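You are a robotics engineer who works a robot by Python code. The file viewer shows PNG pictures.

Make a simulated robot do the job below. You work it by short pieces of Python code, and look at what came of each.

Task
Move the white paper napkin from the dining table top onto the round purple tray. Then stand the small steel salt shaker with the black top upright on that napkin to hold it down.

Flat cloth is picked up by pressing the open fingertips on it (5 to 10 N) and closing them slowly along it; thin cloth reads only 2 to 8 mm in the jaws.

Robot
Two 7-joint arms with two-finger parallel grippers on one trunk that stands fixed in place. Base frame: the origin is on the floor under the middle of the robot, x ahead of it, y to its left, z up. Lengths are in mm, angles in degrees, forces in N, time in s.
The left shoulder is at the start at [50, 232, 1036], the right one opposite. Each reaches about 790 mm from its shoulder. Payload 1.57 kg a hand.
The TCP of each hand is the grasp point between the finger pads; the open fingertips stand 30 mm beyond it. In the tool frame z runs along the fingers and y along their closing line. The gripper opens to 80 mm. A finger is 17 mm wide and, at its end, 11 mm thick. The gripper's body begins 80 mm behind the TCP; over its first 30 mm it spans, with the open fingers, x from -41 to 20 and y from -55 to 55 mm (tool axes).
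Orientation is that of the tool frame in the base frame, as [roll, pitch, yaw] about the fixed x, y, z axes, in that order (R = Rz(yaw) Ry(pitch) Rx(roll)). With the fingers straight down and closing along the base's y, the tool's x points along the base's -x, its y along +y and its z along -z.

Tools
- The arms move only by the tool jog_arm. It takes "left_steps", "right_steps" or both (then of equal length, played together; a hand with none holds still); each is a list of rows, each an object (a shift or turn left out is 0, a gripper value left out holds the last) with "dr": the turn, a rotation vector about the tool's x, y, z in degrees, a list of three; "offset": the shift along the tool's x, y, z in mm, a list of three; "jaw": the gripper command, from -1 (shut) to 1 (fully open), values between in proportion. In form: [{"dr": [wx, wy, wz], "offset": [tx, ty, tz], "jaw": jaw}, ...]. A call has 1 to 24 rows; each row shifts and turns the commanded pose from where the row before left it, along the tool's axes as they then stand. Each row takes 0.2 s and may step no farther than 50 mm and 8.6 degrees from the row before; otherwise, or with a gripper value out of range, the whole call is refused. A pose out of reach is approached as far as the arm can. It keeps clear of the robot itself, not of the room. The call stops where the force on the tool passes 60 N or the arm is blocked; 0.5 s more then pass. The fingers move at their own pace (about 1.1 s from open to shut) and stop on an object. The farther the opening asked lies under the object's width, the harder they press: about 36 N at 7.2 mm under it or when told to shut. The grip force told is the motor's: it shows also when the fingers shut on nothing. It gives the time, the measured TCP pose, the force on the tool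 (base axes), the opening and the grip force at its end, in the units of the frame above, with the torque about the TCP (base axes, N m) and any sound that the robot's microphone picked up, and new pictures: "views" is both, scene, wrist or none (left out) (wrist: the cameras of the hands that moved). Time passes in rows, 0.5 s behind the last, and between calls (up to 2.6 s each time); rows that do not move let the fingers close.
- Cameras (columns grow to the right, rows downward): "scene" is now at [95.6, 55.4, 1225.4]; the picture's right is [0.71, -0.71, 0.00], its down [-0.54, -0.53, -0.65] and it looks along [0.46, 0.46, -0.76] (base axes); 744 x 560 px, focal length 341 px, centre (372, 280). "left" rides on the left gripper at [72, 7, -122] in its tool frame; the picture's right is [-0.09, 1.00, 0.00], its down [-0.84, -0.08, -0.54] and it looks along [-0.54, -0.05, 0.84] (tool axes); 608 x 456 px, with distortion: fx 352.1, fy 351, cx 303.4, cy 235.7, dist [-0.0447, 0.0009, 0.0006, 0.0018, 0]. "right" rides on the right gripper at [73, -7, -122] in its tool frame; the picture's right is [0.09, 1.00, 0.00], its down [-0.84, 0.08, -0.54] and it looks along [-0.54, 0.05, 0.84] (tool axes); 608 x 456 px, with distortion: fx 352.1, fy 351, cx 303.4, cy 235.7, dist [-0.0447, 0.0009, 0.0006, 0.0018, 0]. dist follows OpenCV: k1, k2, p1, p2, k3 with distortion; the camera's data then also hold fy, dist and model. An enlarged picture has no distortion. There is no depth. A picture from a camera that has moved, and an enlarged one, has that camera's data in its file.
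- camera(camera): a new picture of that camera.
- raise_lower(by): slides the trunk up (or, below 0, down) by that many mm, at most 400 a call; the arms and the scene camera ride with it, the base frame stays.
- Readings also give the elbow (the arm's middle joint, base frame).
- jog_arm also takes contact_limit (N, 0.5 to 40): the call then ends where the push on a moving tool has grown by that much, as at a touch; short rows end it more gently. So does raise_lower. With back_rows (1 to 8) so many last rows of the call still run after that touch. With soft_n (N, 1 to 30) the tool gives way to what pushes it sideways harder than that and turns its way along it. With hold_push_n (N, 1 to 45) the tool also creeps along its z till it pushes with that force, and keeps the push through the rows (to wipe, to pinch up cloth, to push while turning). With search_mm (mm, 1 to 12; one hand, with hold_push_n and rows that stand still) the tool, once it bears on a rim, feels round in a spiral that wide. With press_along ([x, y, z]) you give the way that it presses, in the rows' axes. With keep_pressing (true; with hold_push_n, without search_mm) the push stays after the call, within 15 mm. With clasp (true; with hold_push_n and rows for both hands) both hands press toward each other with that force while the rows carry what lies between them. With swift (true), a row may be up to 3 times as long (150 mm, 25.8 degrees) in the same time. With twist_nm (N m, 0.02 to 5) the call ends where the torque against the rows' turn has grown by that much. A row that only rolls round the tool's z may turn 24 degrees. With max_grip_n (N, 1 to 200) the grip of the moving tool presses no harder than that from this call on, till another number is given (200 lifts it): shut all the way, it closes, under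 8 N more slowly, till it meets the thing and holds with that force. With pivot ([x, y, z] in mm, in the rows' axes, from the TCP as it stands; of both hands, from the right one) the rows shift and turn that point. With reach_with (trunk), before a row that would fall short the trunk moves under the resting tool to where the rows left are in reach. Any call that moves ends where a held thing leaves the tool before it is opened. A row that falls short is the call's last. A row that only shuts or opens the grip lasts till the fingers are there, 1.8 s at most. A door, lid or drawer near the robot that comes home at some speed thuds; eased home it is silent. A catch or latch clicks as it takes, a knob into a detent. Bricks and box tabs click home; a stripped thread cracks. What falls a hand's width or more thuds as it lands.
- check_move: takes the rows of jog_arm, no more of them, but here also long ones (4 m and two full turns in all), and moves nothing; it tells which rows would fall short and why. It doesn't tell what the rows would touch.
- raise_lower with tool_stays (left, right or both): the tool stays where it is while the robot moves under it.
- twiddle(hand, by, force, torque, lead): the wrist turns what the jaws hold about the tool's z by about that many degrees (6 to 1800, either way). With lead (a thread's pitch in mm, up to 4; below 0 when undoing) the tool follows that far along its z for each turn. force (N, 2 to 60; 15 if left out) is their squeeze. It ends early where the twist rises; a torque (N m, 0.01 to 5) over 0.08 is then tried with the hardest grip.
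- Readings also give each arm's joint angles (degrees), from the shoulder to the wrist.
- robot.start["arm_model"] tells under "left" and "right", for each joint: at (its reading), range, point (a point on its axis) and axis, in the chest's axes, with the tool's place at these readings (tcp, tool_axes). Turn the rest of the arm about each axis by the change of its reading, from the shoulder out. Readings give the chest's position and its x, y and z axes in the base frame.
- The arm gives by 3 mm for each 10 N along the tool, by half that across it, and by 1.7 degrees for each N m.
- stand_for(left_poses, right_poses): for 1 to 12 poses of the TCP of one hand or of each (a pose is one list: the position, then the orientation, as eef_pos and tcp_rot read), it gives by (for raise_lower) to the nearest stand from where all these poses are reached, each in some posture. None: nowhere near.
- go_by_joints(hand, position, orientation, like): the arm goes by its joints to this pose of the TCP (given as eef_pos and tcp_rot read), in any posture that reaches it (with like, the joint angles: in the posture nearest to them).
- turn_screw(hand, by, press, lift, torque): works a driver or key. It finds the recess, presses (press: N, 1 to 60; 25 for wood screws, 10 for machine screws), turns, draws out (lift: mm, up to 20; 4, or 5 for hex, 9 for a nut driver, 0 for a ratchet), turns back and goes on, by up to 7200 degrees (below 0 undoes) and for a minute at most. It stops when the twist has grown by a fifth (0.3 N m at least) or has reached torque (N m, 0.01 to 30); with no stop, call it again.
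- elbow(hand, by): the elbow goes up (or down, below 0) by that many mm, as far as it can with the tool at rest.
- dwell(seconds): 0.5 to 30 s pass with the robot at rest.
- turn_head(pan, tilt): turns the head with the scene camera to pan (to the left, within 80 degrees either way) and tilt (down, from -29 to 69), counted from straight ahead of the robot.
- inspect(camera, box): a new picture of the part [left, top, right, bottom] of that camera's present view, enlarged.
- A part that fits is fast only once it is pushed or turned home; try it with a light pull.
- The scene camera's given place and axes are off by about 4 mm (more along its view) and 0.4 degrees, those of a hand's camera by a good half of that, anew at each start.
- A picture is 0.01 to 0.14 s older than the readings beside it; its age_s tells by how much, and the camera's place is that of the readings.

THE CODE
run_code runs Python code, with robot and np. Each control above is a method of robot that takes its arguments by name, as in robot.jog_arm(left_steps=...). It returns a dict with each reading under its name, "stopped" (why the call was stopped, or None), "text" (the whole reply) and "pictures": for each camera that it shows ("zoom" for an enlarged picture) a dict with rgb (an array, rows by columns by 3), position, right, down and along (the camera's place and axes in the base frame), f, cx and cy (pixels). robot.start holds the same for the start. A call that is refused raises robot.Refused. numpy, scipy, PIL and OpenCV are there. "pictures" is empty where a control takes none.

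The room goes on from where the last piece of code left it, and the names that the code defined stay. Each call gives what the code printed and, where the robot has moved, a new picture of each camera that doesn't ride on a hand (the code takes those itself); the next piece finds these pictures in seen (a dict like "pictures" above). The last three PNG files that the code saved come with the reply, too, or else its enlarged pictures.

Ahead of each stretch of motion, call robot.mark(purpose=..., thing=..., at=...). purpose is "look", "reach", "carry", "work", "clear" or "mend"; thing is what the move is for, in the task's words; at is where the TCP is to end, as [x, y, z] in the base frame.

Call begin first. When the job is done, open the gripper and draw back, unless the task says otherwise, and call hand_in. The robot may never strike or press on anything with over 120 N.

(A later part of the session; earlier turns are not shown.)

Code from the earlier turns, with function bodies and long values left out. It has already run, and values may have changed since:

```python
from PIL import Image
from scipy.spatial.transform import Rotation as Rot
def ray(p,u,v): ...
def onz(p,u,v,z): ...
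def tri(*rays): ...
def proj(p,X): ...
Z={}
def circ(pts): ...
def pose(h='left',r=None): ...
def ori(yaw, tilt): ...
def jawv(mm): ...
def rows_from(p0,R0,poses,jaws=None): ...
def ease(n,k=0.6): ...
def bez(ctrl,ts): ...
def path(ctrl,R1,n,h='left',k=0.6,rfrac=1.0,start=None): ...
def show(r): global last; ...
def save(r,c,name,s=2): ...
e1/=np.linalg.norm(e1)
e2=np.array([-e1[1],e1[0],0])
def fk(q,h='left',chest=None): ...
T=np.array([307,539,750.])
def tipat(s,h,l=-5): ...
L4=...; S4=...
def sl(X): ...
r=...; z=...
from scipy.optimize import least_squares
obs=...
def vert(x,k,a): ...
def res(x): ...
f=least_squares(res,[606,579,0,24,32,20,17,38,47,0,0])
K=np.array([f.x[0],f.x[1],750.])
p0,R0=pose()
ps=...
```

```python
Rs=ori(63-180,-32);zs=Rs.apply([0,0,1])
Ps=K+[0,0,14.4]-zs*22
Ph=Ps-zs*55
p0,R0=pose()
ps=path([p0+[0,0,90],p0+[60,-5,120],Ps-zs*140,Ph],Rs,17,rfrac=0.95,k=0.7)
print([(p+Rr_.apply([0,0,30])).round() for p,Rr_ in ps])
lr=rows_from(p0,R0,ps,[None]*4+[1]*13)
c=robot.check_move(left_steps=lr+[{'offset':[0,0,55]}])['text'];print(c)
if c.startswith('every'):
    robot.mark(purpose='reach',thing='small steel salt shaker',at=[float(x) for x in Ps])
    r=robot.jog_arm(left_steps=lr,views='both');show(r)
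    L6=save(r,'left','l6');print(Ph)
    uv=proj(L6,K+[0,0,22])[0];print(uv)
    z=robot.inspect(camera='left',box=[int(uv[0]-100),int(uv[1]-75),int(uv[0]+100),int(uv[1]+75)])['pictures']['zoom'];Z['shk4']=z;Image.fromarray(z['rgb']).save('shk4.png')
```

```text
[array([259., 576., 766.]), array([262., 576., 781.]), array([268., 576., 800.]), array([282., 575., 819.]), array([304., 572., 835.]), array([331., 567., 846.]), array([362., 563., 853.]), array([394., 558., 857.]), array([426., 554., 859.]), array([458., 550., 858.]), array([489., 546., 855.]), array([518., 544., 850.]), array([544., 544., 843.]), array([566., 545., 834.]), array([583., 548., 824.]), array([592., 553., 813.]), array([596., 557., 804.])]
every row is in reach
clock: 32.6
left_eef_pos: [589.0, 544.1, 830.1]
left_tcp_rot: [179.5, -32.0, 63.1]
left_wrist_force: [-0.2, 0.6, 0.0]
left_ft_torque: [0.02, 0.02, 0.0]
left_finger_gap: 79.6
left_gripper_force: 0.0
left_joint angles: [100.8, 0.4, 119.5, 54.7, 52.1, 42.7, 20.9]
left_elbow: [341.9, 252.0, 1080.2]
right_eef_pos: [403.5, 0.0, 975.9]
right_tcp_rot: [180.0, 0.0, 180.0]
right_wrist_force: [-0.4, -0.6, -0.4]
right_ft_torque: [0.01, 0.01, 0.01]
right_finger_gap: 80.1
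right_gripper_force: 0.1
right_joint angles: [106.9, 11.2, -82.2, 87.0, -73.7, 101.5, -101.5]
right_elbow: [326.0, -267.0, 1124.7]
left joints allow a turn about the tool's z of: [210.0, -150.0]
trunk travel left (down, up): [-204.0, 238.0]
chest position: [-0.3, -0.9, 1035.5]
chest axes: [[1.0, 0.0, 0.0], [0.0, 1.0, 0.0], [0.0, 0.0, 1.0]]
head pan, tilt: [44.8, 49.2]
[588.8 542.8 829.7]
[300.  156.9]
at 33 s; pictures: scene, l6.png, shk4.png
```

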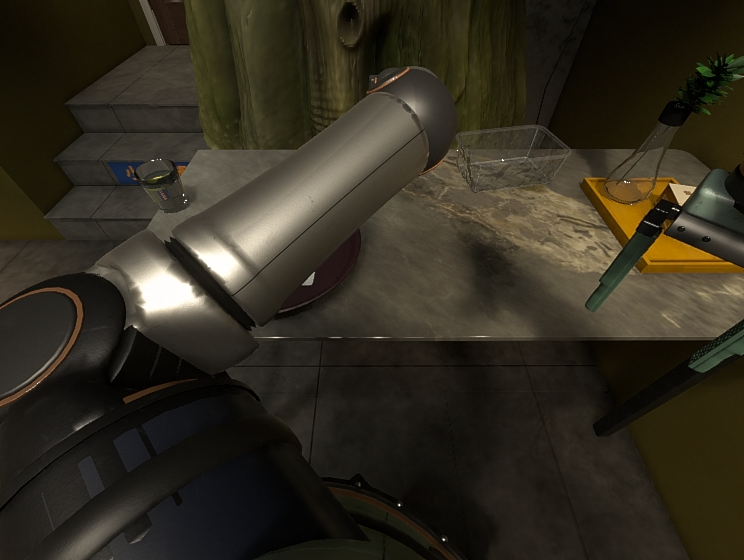

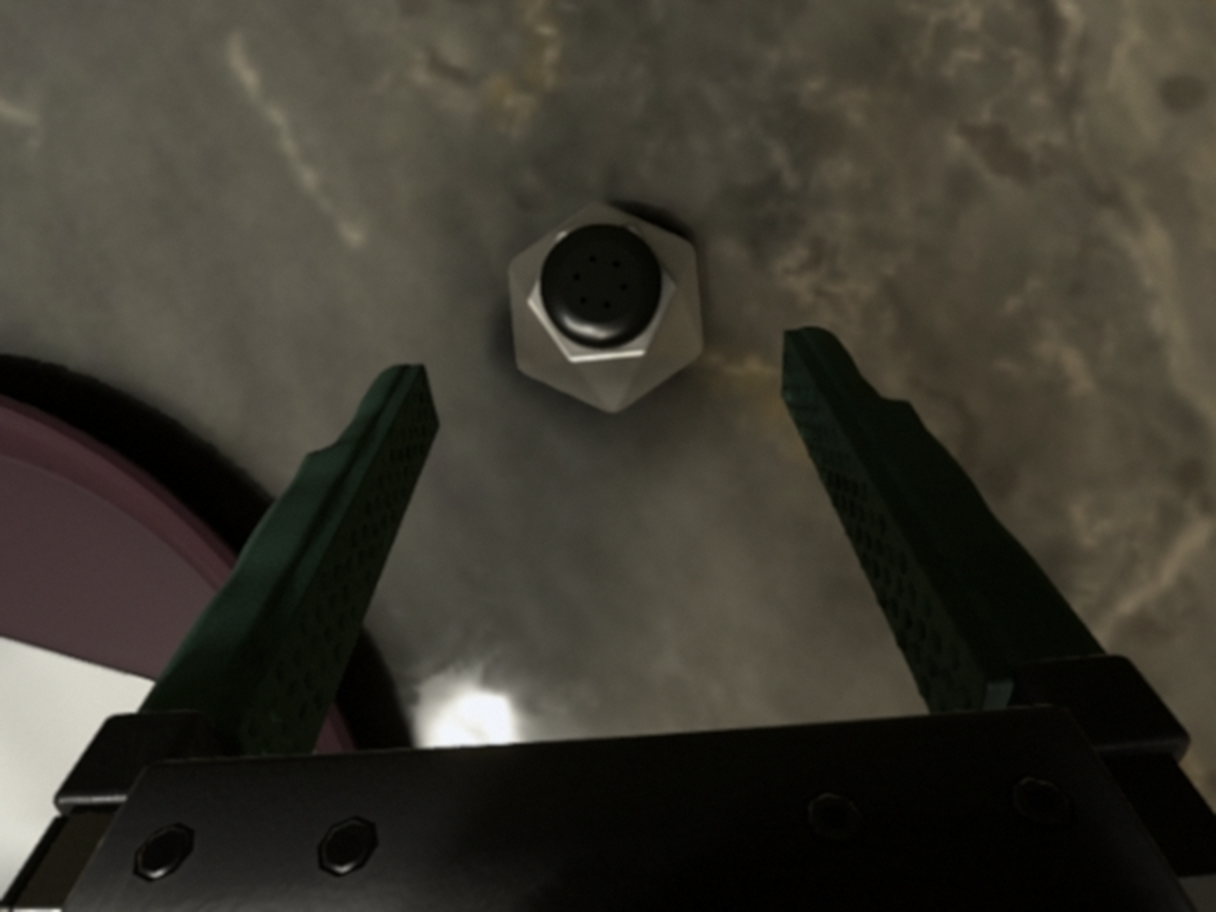

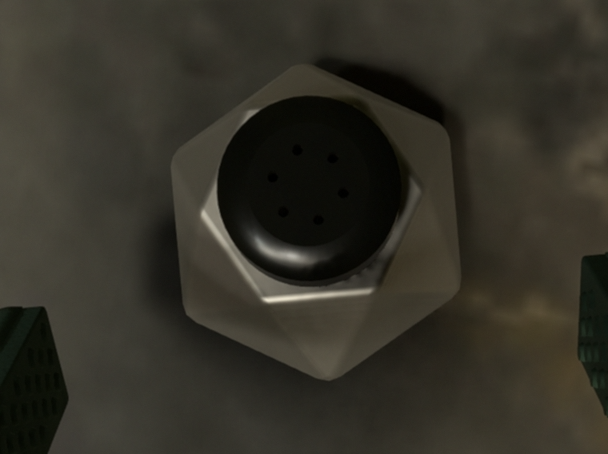

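```python
V=np.array([onz(Z['shk4'],u,v,764.4) for u,v in [(302,63),(447,127),(462,289),(329,382),(184,315),(171,158)]])
K2=V.mean(0);print(K2,np.linalg.norm(V-K2,axis=1),np.degrees(np.arctan2((V-K2)[:,1],(V-K2)[:,0]))%60,onz(Z['shk4'],308,185,793.5))
Ps=K2-zs*22
p0,R0=pose()
ps=path([Ps-zs*30,Ps],Rs,7,k=0.8)
robot.mark(purpose='reach',thing='small steel salt shaker',at=[float(x) for x in Ps])
r=robot.jog_arm(left_steps=rows_from(p0,R0,ps,[None]*4+[jawv(70)]*3),views='wrist');show(r);print(Ps)
L7=save(r,'left','l7')
if not r['stopped'] and np.linalg.norm(np.array(r['left_eef_pos'])-Ps)<2.5 and abs(r['left_wrist_force'][2])<3:
    r=robot.jog_arm(left_steps=[{'jaw':-1}],max_grip_n=18,views='wrist');show(r)
    L8=save(r,'left','l8')
```

```text
[610.1 581.7 764.4] [31.4 31.7 31.7 31.5 31.7 31.4] [3.2 3.9 3.7 3.4 3.1 4. ] [610.2 581.6 793.5]
clock: 34.3
left_eef_pos: [603.5, 570.6, 783.0]
left_tcp_rot: [-180.0, -31.8, 62.9]
left_wrist_force: [-0.2, 0.0, 0.0]
left_ft_torque: [0.03, 0.01, -0.02]
left_finger_gap: 69.9
left_gripper_force: 0.0
left_joint angles: [90.6, 9.5, 117.6, 36.1, 51.4, 45.5, 28.5]
left_elbow: [339.9, 298.2, 1031.1]
right_eef_pos: [403.5, 0.1, 975.9]
right_tcp_rot: [180.0, 0.0, -179.9]
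right_wrist_force: [1.2, 0.0, 0.3]
right_ft_torque: [0.02, -0.01, 0.01]
right_finger_gap: 80.1
right_gripper_force: 0.1
right_joint angles: [106.9, 11.2, -82.2, 87.0, -73.7, 101.5, -101.5]
right_elbow: [326.0, -267.0, 1124.7]
left joints allow a turn about the tool's z of: [210.0, -140.0]
trunk travel left (down, up): [-204.0, 238.0]
chest position: [-0.3, -0.8, 1035.5]
chest axes: [[1.0, 0.0, 0.0], [0.0, 1.0, -0.0001], [0.0, 0.0001, 1.0]]
head pan, tilt: [44.8, 49.3]
[604.8 571.3 783.1]
clock: 35.5
left_eef_pos: [603.9, 570.2, 783.3]
left_tcp_rot: [-180.0, -31.9, 63.0]
left_wrist_force: [-0.2, 0.0, 1.0]
left_mean force: [-0.3, 0.08, -0.2]
left_ft_torque: [0.01, -0.02, -0.04]
left_finger_gap: 51.7
left_gripper_force: 15.8
left_joint angles: [90.6, 9.5, 117.5, 36.0, 51.4, 45.6, 28.7]
left_elbow: [338.8, 297.2, 1028.0]
right_eef_pos: [403.4, 0.1, 975.9]
right_tcp_rot: [180.0, 0.0, -179.9]
right_wrist_force: [-0.3, 0.5, -0.2]
right_mean force: [-0.13, 0.05, -0.31]
right_ft_torque: [-0.01, 0.0, -0.01]
right_finger_gap: 80.1
right_gripper_force: 0.0
right_joint angles: [106.9, 11.2, -82.2, 87.0, -73.7, 101.5, -101.5]
right_elbow: [326.0, -267.0, 1124.7]
left joints allow a turn about the tool's z of: [210.0, -140.0]
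trunk travel left (down, up): [-204.0, 238.0]
chest position: [-0.3, -0.9, 1035.5]
chest axes: [[1.0, 0.0, 0.0], [0.0, 1.0, 0.0], [0.0, 0.0, 1.0]]
head pan, tilt: [44.8, 49.2]
at 36 s; pictures: scene, l7.png, l8.png
```

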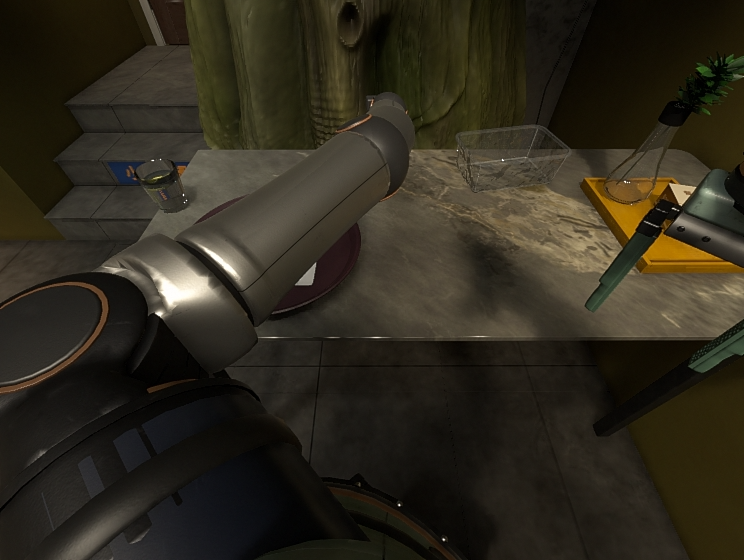

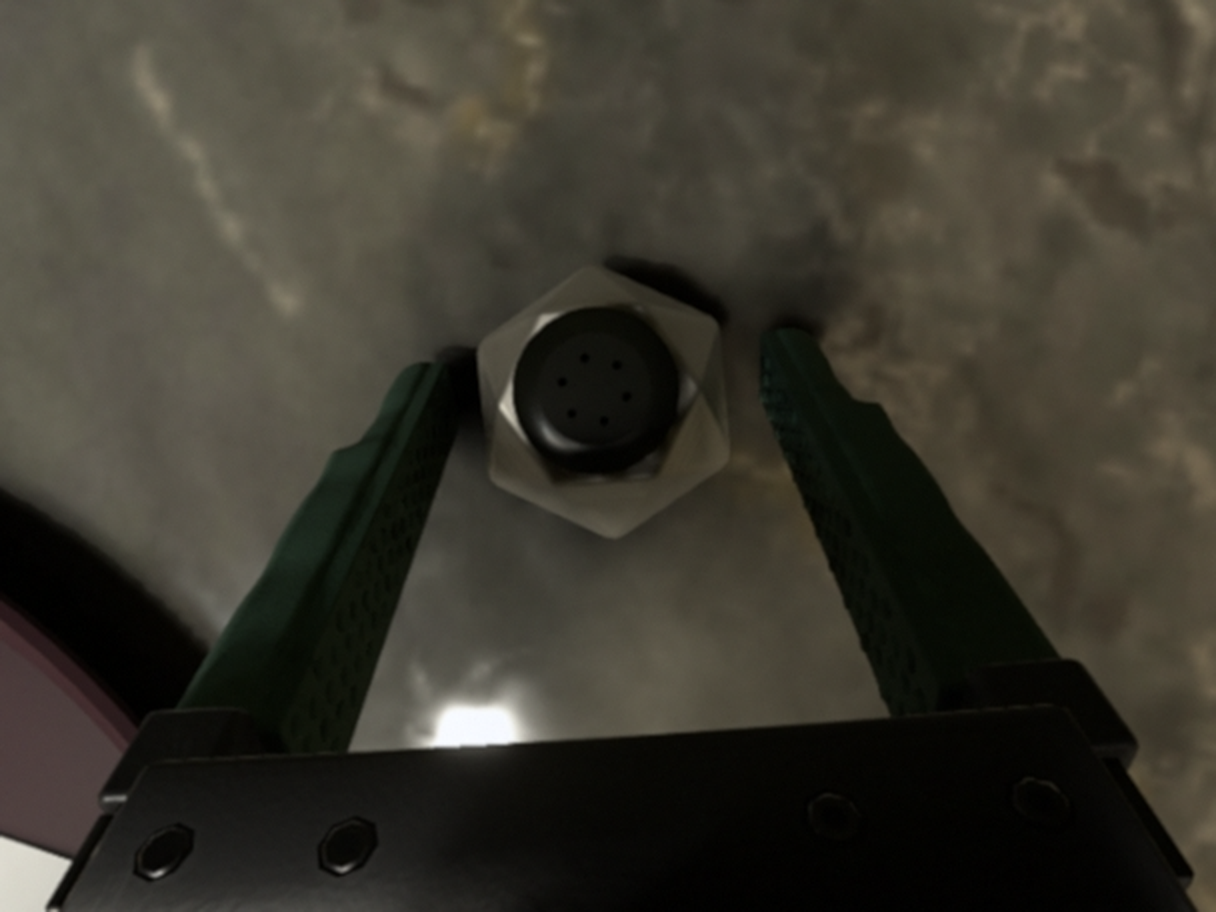

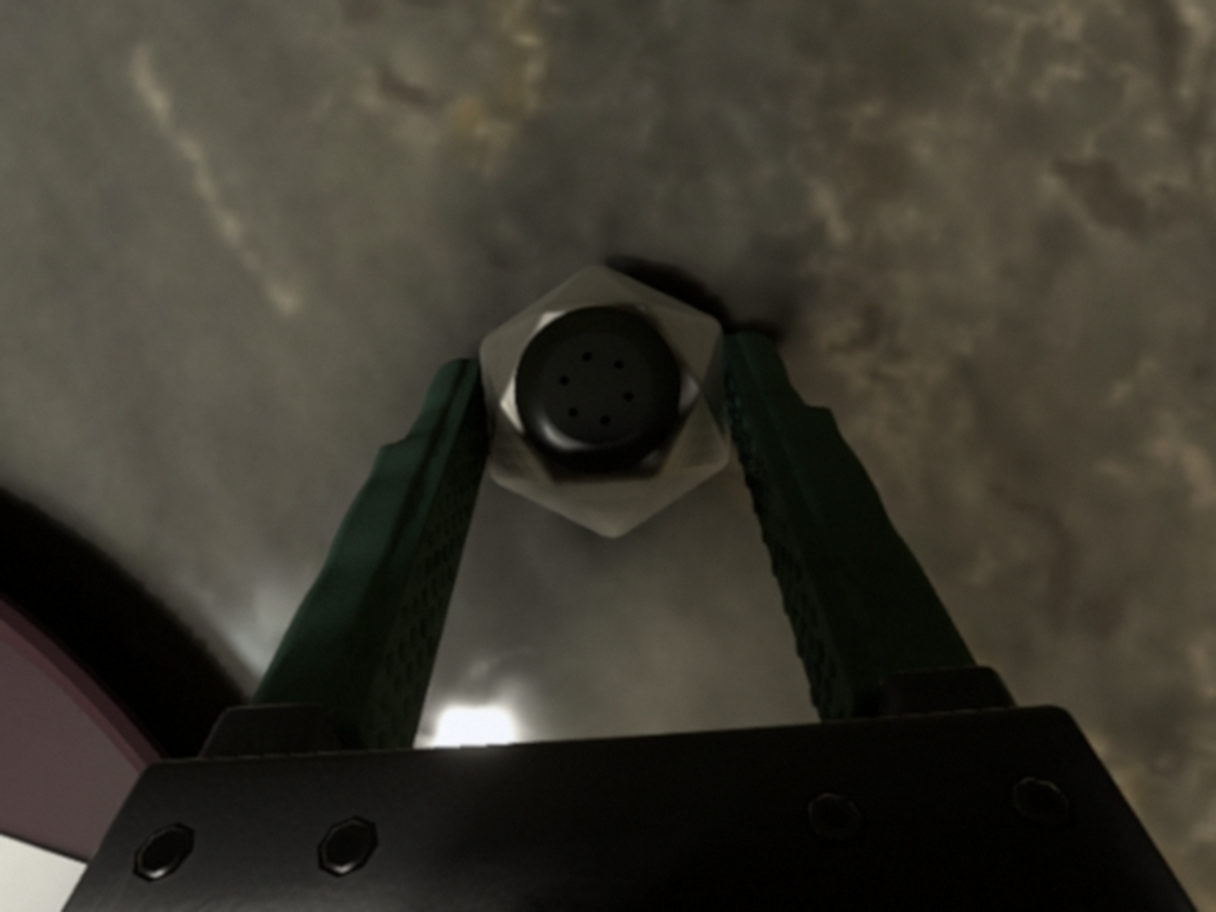

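```python
p0,R0=pose();Rg=R0
off=p0-np.array([K2[0],K2[1],750])
Q=T+e1*8+[0,0,5]
Pp=Q+off
Ph=Pp+[0,0,45]
ps=path([p0+[-8,-4,75],p0+[-90,-15,100],Pp+[25,3,105],Ph],Rg,16,k=0.8)
print([(p-off).round() for p,_ in ps])
lr=rows_from(p0,R0,ps)
c=robot.check_move(left_steps=rows_from(p0,R0,ps+[(Pp,Rg)]))['text'];print(c)
if c.startswith('every'):
    robot.mark(purpose='carry',thing='small steel salt shaker',at=[float(x) for x in Pp])
    r=robot.jog_arm(left_steps=lr,views='both');show(r)
    L9=save(r,'left','l9')
    z=robot.inspect(camera='scene',box=[180,180,370,322])['pictures']['zoom'];Z['lay3']=z;Image.fromarray(z['rgb']).save('lay3.png')
    print(proj(L9,Q)*2,proj(z,Q))
```

```text
[array([609., 581., 757.]), array([605., 580., 770.]), array([597., 579., 786.]), array([581., 576., 802.]), array([560., 572., 816.]), array([534., 568., 827.]), array([505., 564., 834.]), array([475., 559., 838.]), array([445., 554., 841.]), array([415., 550., 840.]), array([388., 545., 838.]), array([363., 541., 833.]), array([342., 538., 825.]), array([326., 536., 816.]), array([317., 534., 807.]), array([313., 534., 800.])]
every row is in reach
clock: 39.2
left_eef_pos: [307.9, 520.8, 833.4]
left_tcp_rot: [-179.9, -31.8, 62.9]
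left_wrist_force: [0.4, 0.3, -1.3]
left_ft_torque: [-0.03, -0.01, 0.01]
left_finger_gap: 50.8
left_gripper_force: 16.6
left_joint angles: [157.0, 22.7, 142.9, 129.6, 48.9, -17.6, -31.4]
left_elbow: [169.5, 358.5, 1276.0]
right_eef_pos: [403.5, 0.1, 975.9]
right_tcp_rot: [180.0, 0.0, -179.9]
right_wrist_force: [-0.4, -0.4, -0.3]
right_ft_torque: [0.0, -0.01, -0.01]
right_finger_gap: 80.1
right_gripper_force: 0.0
right_joint angles: [106.9, 11.2, -82.2, 87.0, -73.7, 101.6, -101.5]
right_elbow: [326.0, -267.0, 1124.7]
left joints allow a turn about the tool's z of: [340.0, -230.0]
trunk travel left (down, up): [-204.0, 238.0]
chest position: [-0.7, -0.4, 1035.3]
chest axes: [[1.0, 0.0, -0.0001], [0.0, 1.0, 0.0], [0.0001, 0.0, 1.0]]
head pan, tilt: [44.8, 49.2]
[[610.  409.1]] [[384.3 264.1]]
at 39 s; pictures: scene, l9.png, lay3.png
```

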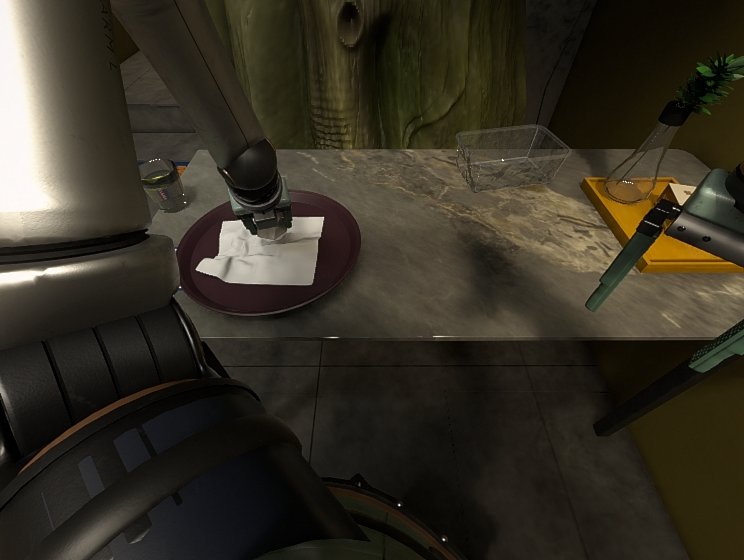

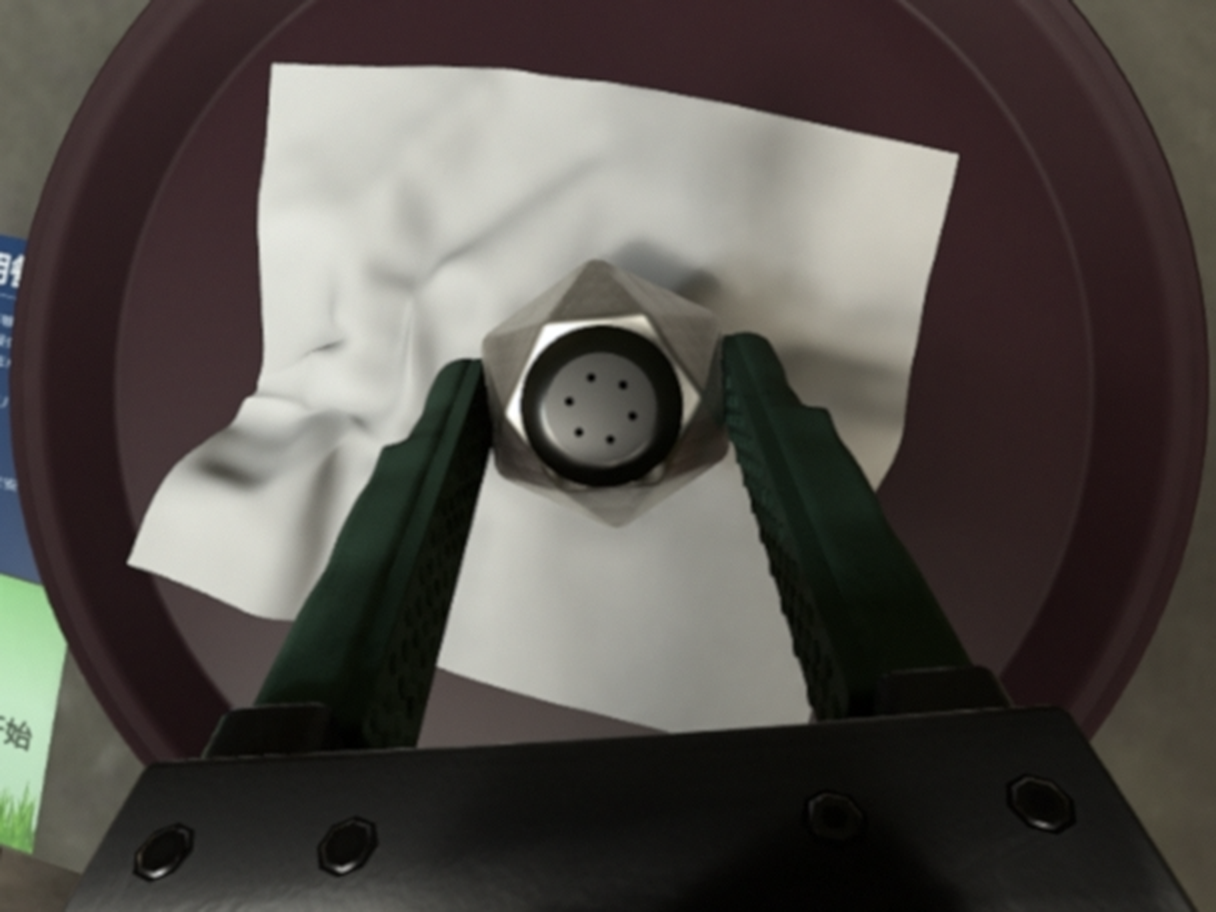

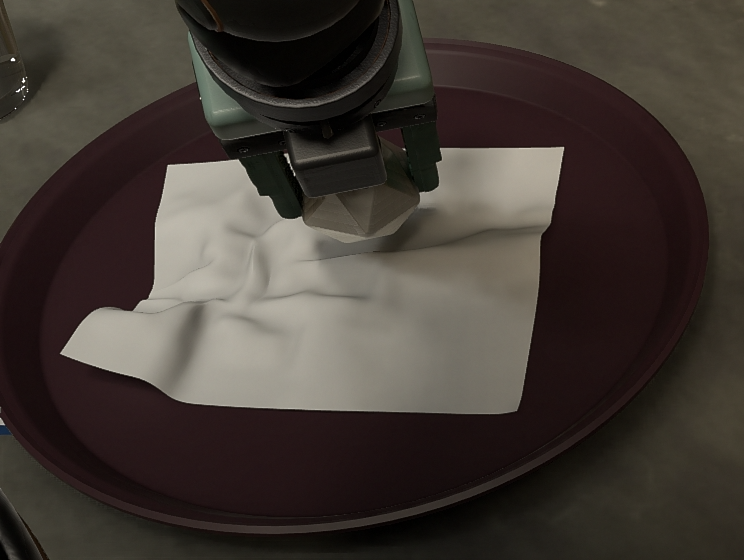

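```python
z=robot.inspect(camera='left',box=[203,122,403,272])['pictures']['zoom'];Z['shk5']=z
Image.fromarray(z['rgb']).resize((1216,908),Image.LANCZOS).save('shk5.png')
z=robot.inspect(camera='scene',box=[236,200,306,252])['pictures']['zoom'];Z['shk6']=z;Image.fromarray(z['rgb']).save('shk6.png')
```

```text
at 39 s; pictures: shk5.png, shk6.png
```

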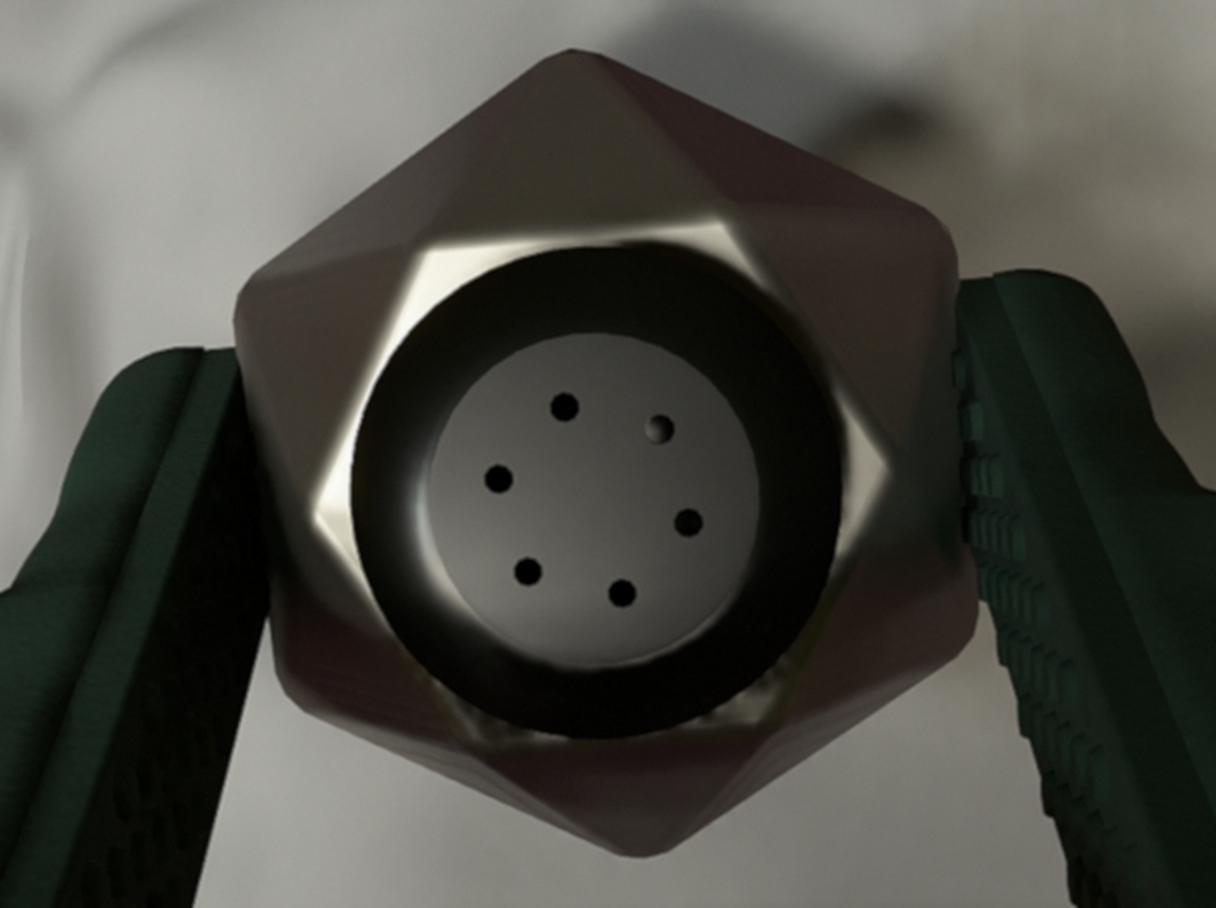

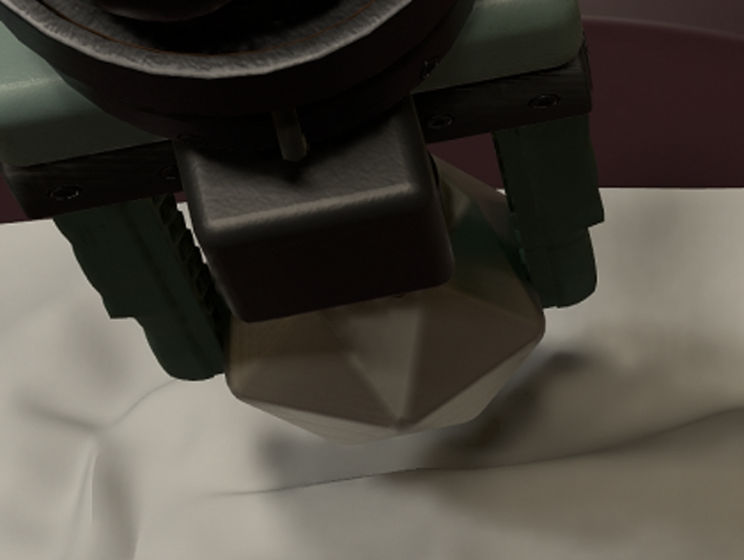

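```python
Kb=np.array([K2[0],K2[1],750.])
holes4=[(297,150),(332,158),(343,193),(318,220),(283,212),(272,177)]
M=np.r_[V-Kb,[onz(Z['shk4'],u,v,793.5)-Kb for u,v in holes4]]
uv5=np.array([(578,44),(950,222),(980,645),(641,861),(284,700),(234,290),(564,407),(659,429),(688,522),(622,593),(527,572),(498,479)])/2
def fitpose(p,uv,x0):
    f=least_squares(lambda x:(proj(p,Rot.from_rotvec(x[3:],degrees=True).apply(M)+x[:3])-uv).ravel(),np.r_[x0,0,0,0])
    return f.x,np.abs(f.fun).max()
p0,R0=pose()
x5,e=fitpose(Z['shk5'],uv5,p0-off);print(x5,e,'nominal',p0-off,'tool',R0.inv().apply(x5[3:]))
uv8=np.array([(594,264),(721,322),(730,463),(613,539),(492,481),(479,345),(587,357),(618,364),(628,396),(605,420),(573,412),(564,380)])/2
print(fitpose(L8,uv8,Kb))
print([sl(onz(L9,u/2,v/2,755)) for u,v in [(272,63),(959,154),(128,564)]],sl(onz(Z['lay3'],518,411,755)))
```

```text
[315.1 534.  797.8   8.2  -3.9  -0.4] 2.644564197066444 nominal [314.1 532.3 800.1] tool [-0.   9.1  0.5]
(array([610.8, 579.2, 750.4,  -0.4,   0.2,  -0.6]), np.float64(1.2402382913268752))
[(np.float64(-117.6), np.float64(96.9), np.float64(755.0)), (np.float64(102.8), np.float64(93.2), np.float64(755.0)), (np.float64(-143.9), np.float64(-73.1), np.float64(755.0))] (np.float64(77.1), np.float64(-104.3), np.float64(755.0))
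at 39 s; pictures: none, as the robot has not moved
```

```python
p0,R0=pose()
b_tool=R0.inv().apply(x5[:3]-p0)
Rc=Rot.from_rotvec(-np.array([x5[3]+0.2,x5[4]-0.1,0]),degrees=True)*R0
Q=T+e1*2+[0,0,5]
Pp=Q-Rc.apply(b_tool);print(Pp,Rc.as_euler('xyz',degrees=True),'tip low',(Pp+Rc.apply([-8.5,0,30]))[2])
ps=path([Pp+[0,0,30],Pp+[0,0,11]],Rc,6,k=0.6,rfrac=0.9)
c=robot.check_move(left_steps=rows_from(p0,R0,ps+[(Pp-[0,0,4],Rc)]))['text'];print(c)
if c.startswith('every'):
    robot.mark(purpose='carry',thing='small steel salt shaker',at=[float(x) for x in Pp])
    r=robot.jog_arm(left_steps=rows_from(p0,R0,ps));show(r)
    d=[float(x) for x in Rc.inv().apply([0,0,-1.5])]
    r=robot.jog_arm(left_steps=[{'offset':d}]*11,contact_limit=3,views='both');show(r)
    L10=save(r,'left','l10')
    z=robot.inspect(camera='scene',box=[226,205,326,280])['pictures']['zoom'];Image.fromarray(z['rgb']).save('set.png')
```

```text
[303.9 529.9 792.5] [179.8 -22.5  63. ] tip low 761.5469099723463
every row is in reach
clock: 40.8
left_eef_pos: [306.3, 530.7, 804.0]
left_tcp_rot: [-179.9, -22.7, 63.0]
left_wrist_force: [-0.7, 0.4, -0.9]
left_ft_torque: [0.01, 0.0, -0.03]
left_finger_gap: 50.8
left_gripper_force: 16.2
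left_joint angles: [148.2, 22.0, 139.0, 121.8, 51.8, -1.6, -33.2]
left_elbow: [204.2, 355.5, 1254.7]
right_eef_pos: [403.6, 0.1, 975.8]
right_tcp_rot: [180.0, 0.0, -179.9]
right_wrist_force: [0.7, -0.6, 0.0]
right_ft_torque: [-0.01, 0.02, 0.05]
right_finger_gap: 80.1
right_gripper_force: 0.0
right_joint angles: [106.9, 11.2, -82.2, 87.0, -73.7, 101.6, -101.5]
right_elbow: [326.0, -267.0, 1124.7]
left joints allow a turn about the tool's z of: [280.0, -250.0]
trunk travel left (down, up): [-204.0, 238.0]
chest position: [-0.5, -0.4, 1035.3]
chest axes: [[1.0, 0.0, -0.0003], [0.0, 1.0, 0.0], [0.0003, 0.0, 1.0]]
head pan, tilt: [44.8, 49.2]
clock: 43.4
left_eef_pos: [303.6, 531.5, 791.3]
left_tcp_rot: [-179.9, -22.8, 62.9]
left_wrist_force: [-0.1, 0.6, 0.7]
left_ft_torque: [0.02, -0.02, 0.0]
left_finger_gap: 50.8
left_gripper_force: 16.2
left_joint angles: [148.0, 25.4, 140.7, 121.5, 50.7, -5.0, -33.3]
left_elbow: [201.1, 370.0, 1245.8]
right_eef_pos: [403.4, 0.1, 975.9]
right_tcp_rot: [180.0, 0.0, -179.9]
right_wrist_force: [0.5, -0.1, -0.2]
right_ft_torque: [0.01, -0.01, 0.0]
right_finger_gap: 80.1
right_gripper_force: 0.1
right_joint angles: [106.9, 11.2, -82.2, 87.0, -73.7, 101.6, -101.5]
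right_elbow: [326.0, -267.0, 1124.7]
left joints allow a turn about the tool's z of: [340.0, -240.0]
trunk travel left (down, up): [-204.0, 239.0]
chest position: [-0.7, -0.4, 1035.3]
chest axes: [[1.0, 0.0, 0.0], [0.0, 1.0, 0.0], [0.0, 0.0, 1.0]]
head pan, tilt: [44.8, 49.2]
stopped in row 11 (left hand): the force on the tool changed by as much as was asked; the commanded pose now lies on the row's line, as far along as the tool got
at 43 s; pictures: scene, l10.png, set.png
```

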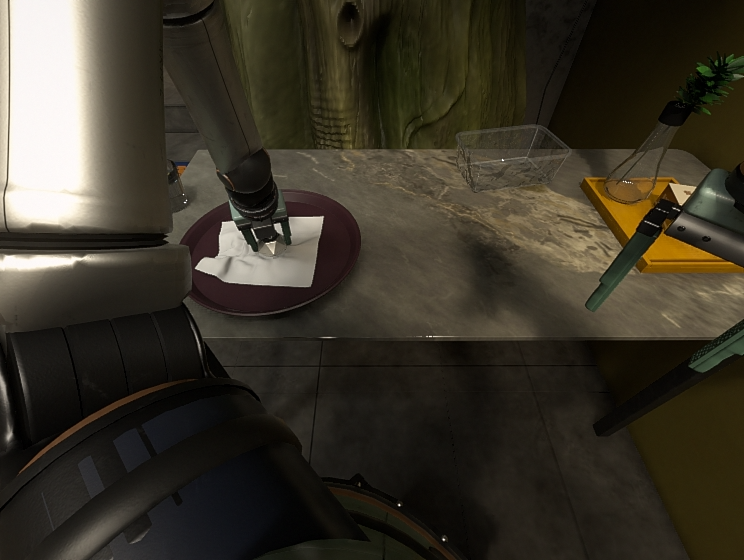

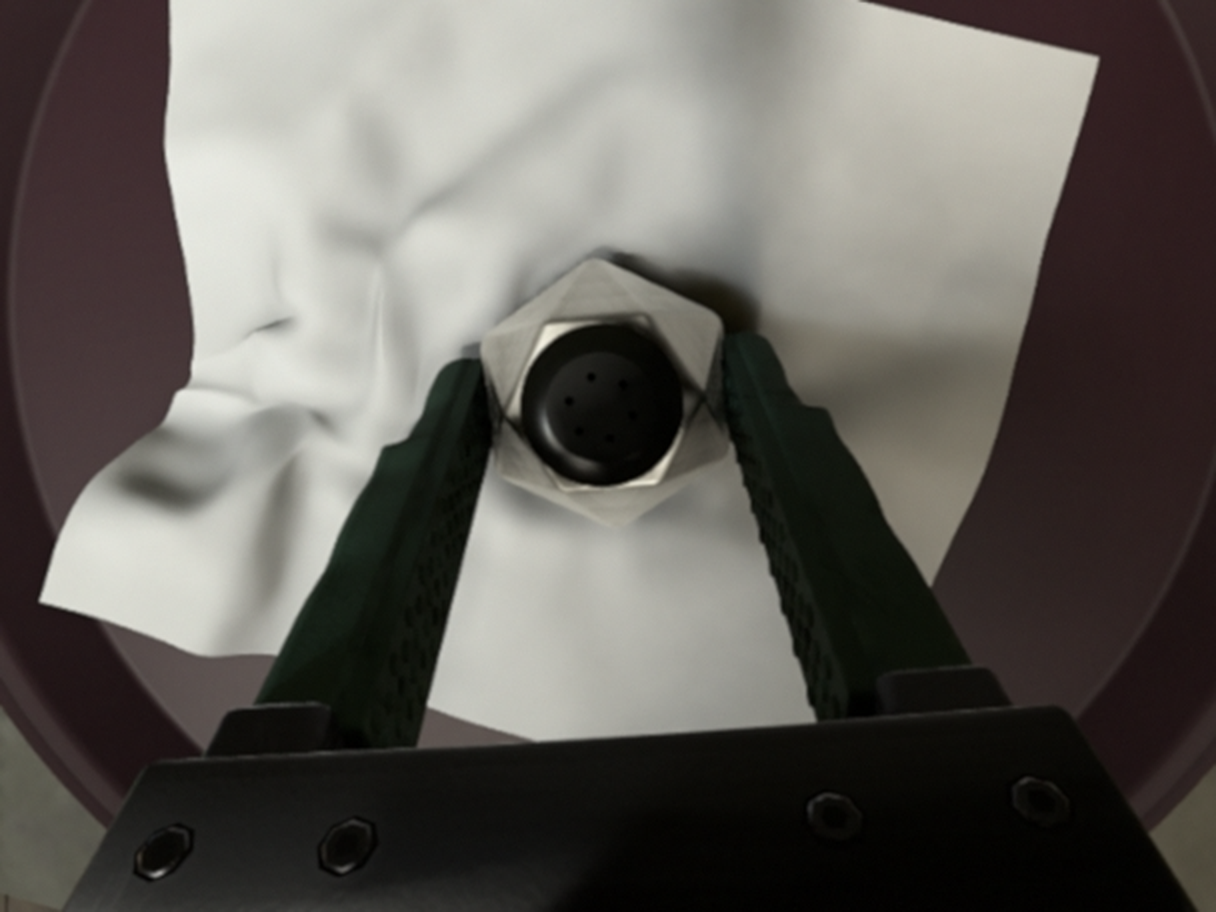

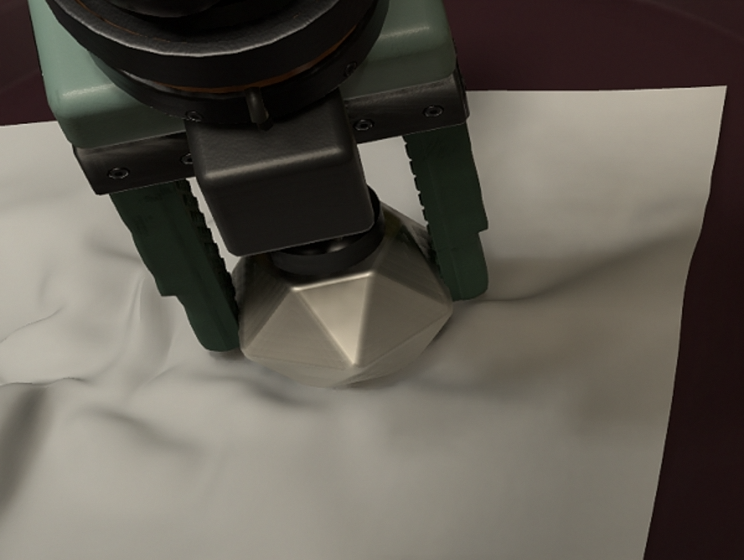

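```python
p0,R0=pose()
Pe=p0+[-15,10,160]
Re=ori(63-180,-10)
ps=path([p0+[0,0,70],Pe],Re,9,k=0.8)
lr=[{'jaw':jawv(72)}]+rows_from(p0,R0,ps,[None,None]+[1]*7)
c=robot.check_move(left_steps=lr)['text'];print(c)
if c.startswith('every'):
    robot.mark(purpose='clear',thing='small steel salt shaker',at=[float(x) for x in Pe])
    r=robot.jog_arm(left_steps=lr,views='both');show(r)
    L11=save(r,'left','l11')
    z=robot.inspect(camera='scene',box=[175,180,365,322])['pictures']['zoom'];Image.fromarray(z['rgb']).save('fin.png')
    z=robot.inspect(camera='scene',box=[242,220,302,265])['pictures']['zoom'];Image.fromarray(z['rgb']).save('fin2.png')
    print(proj(z,[Q,Q+[0,0,14.4],Q+[0,0,43.5]]))
```

```text
every row is in reach
clock: 46.3
left_eef_pos: [288.2, 540.5, 950.0]
left_tcp_rot: [-179.9, -10.0, 63.0]
left_wrist_force: [-0.2, 0.1, -0.1]
left_ft_torque: [0.0, 0.0, -0.01]
left_finger_gap: 79.9
left_gripper_force: 0.1
left_joint angles: [147.1, 0.9, 113.9, 107.5, 37.5, 52.1, -18.9]
left_elbow: [218.4, 255.4, 1277.9]
right_eef_pos: [403.4, 0.1, 975.9]
right_tcp_rot: [180.0, 0.0, -179.9]
right_wrist_force: [0.7, -0.6, 0.4]
right_ft_torque: [0.03, -0.01, 0.02]
right_finger_gap: 80.1
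right_gripper_force: 0.1
right_joint angles: [106.9, 11.2, -82.2, 87.0, -73.7, 101.6, -101.5]
right_elbow: [326.0, -267.0, 1124.7]
left joints allow a turn about the tool's z of: [180.0, -210.0]
trunk travel left (down, up): [-204.0, 239.0]
chest position: [-0.7, -0.4, 1035.3]
chest axes: [[1.0, 0.0, 0.0], [0.0, 1.0, 0.0], [0.0, 0.0, 1.0]]
head pan, tilt: [44.8, 49.3]
[[410.6 336.6]
 [390.9 270.2]
 [349.1 129. ]]
at 46 s; pictures: scene, l11.png, fin.png, fin2.png
```

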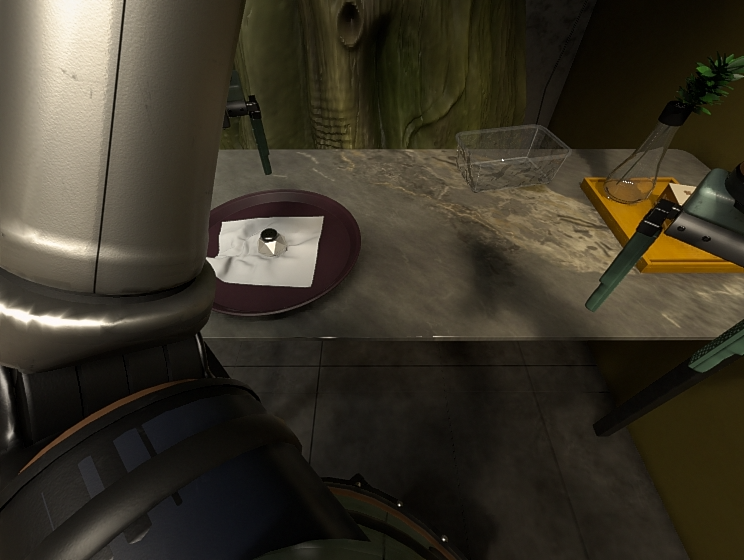

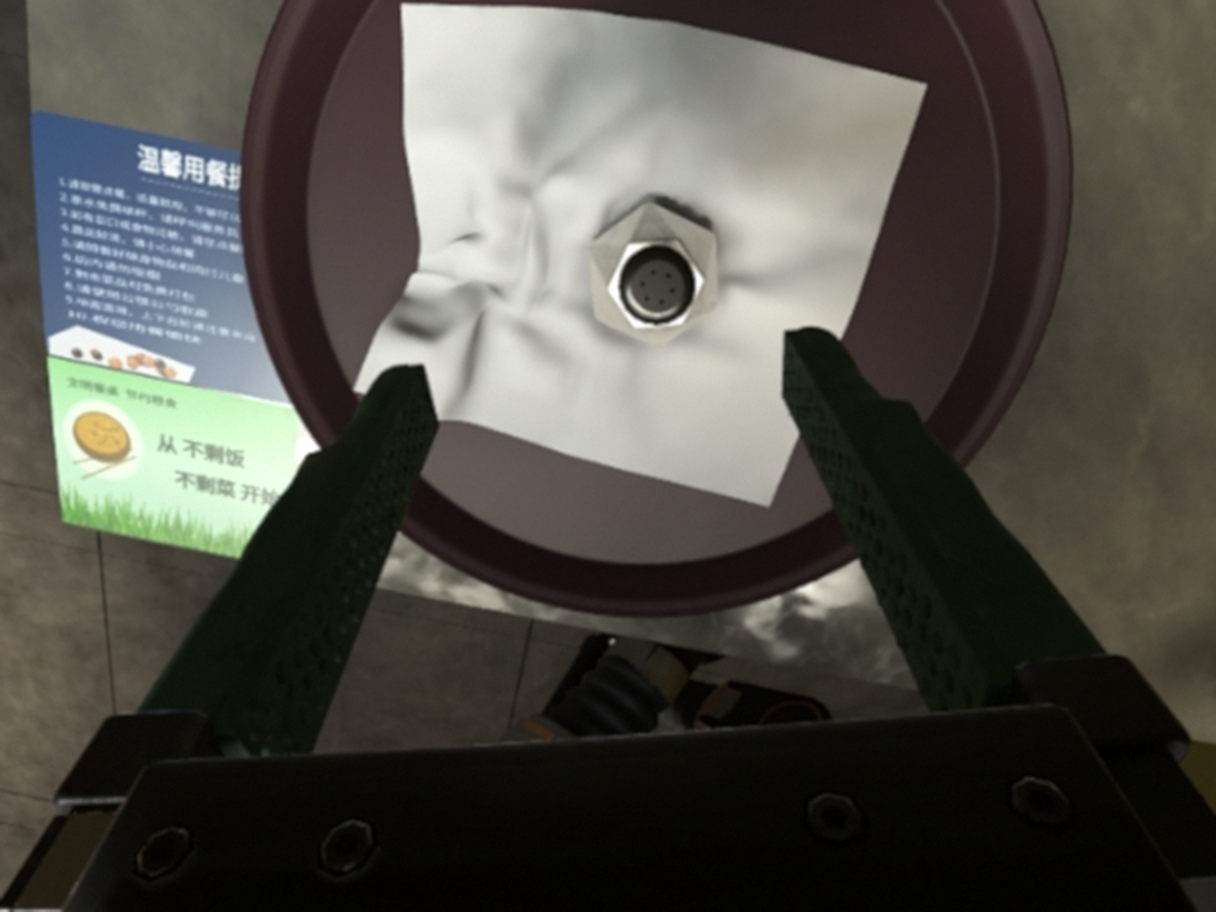

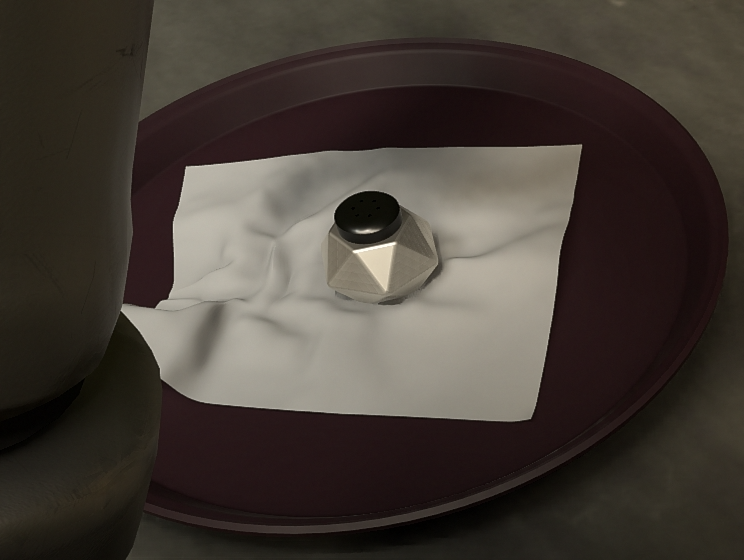

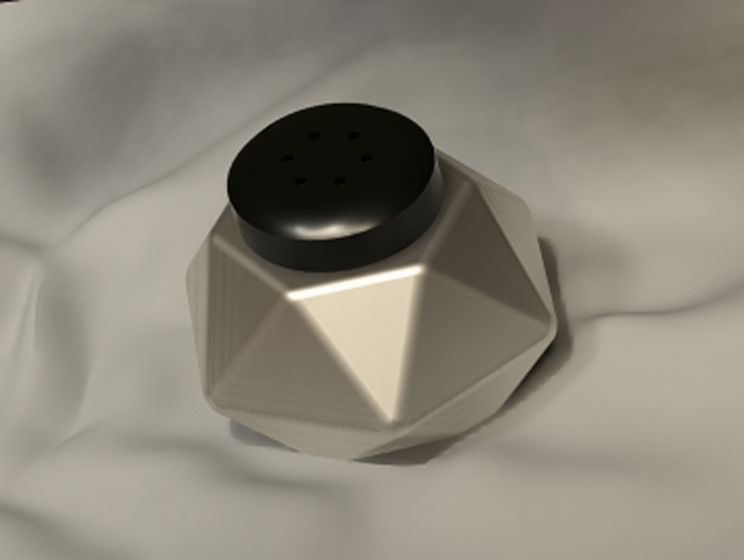

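Request:
hand_in()

```text
Handed in.
```

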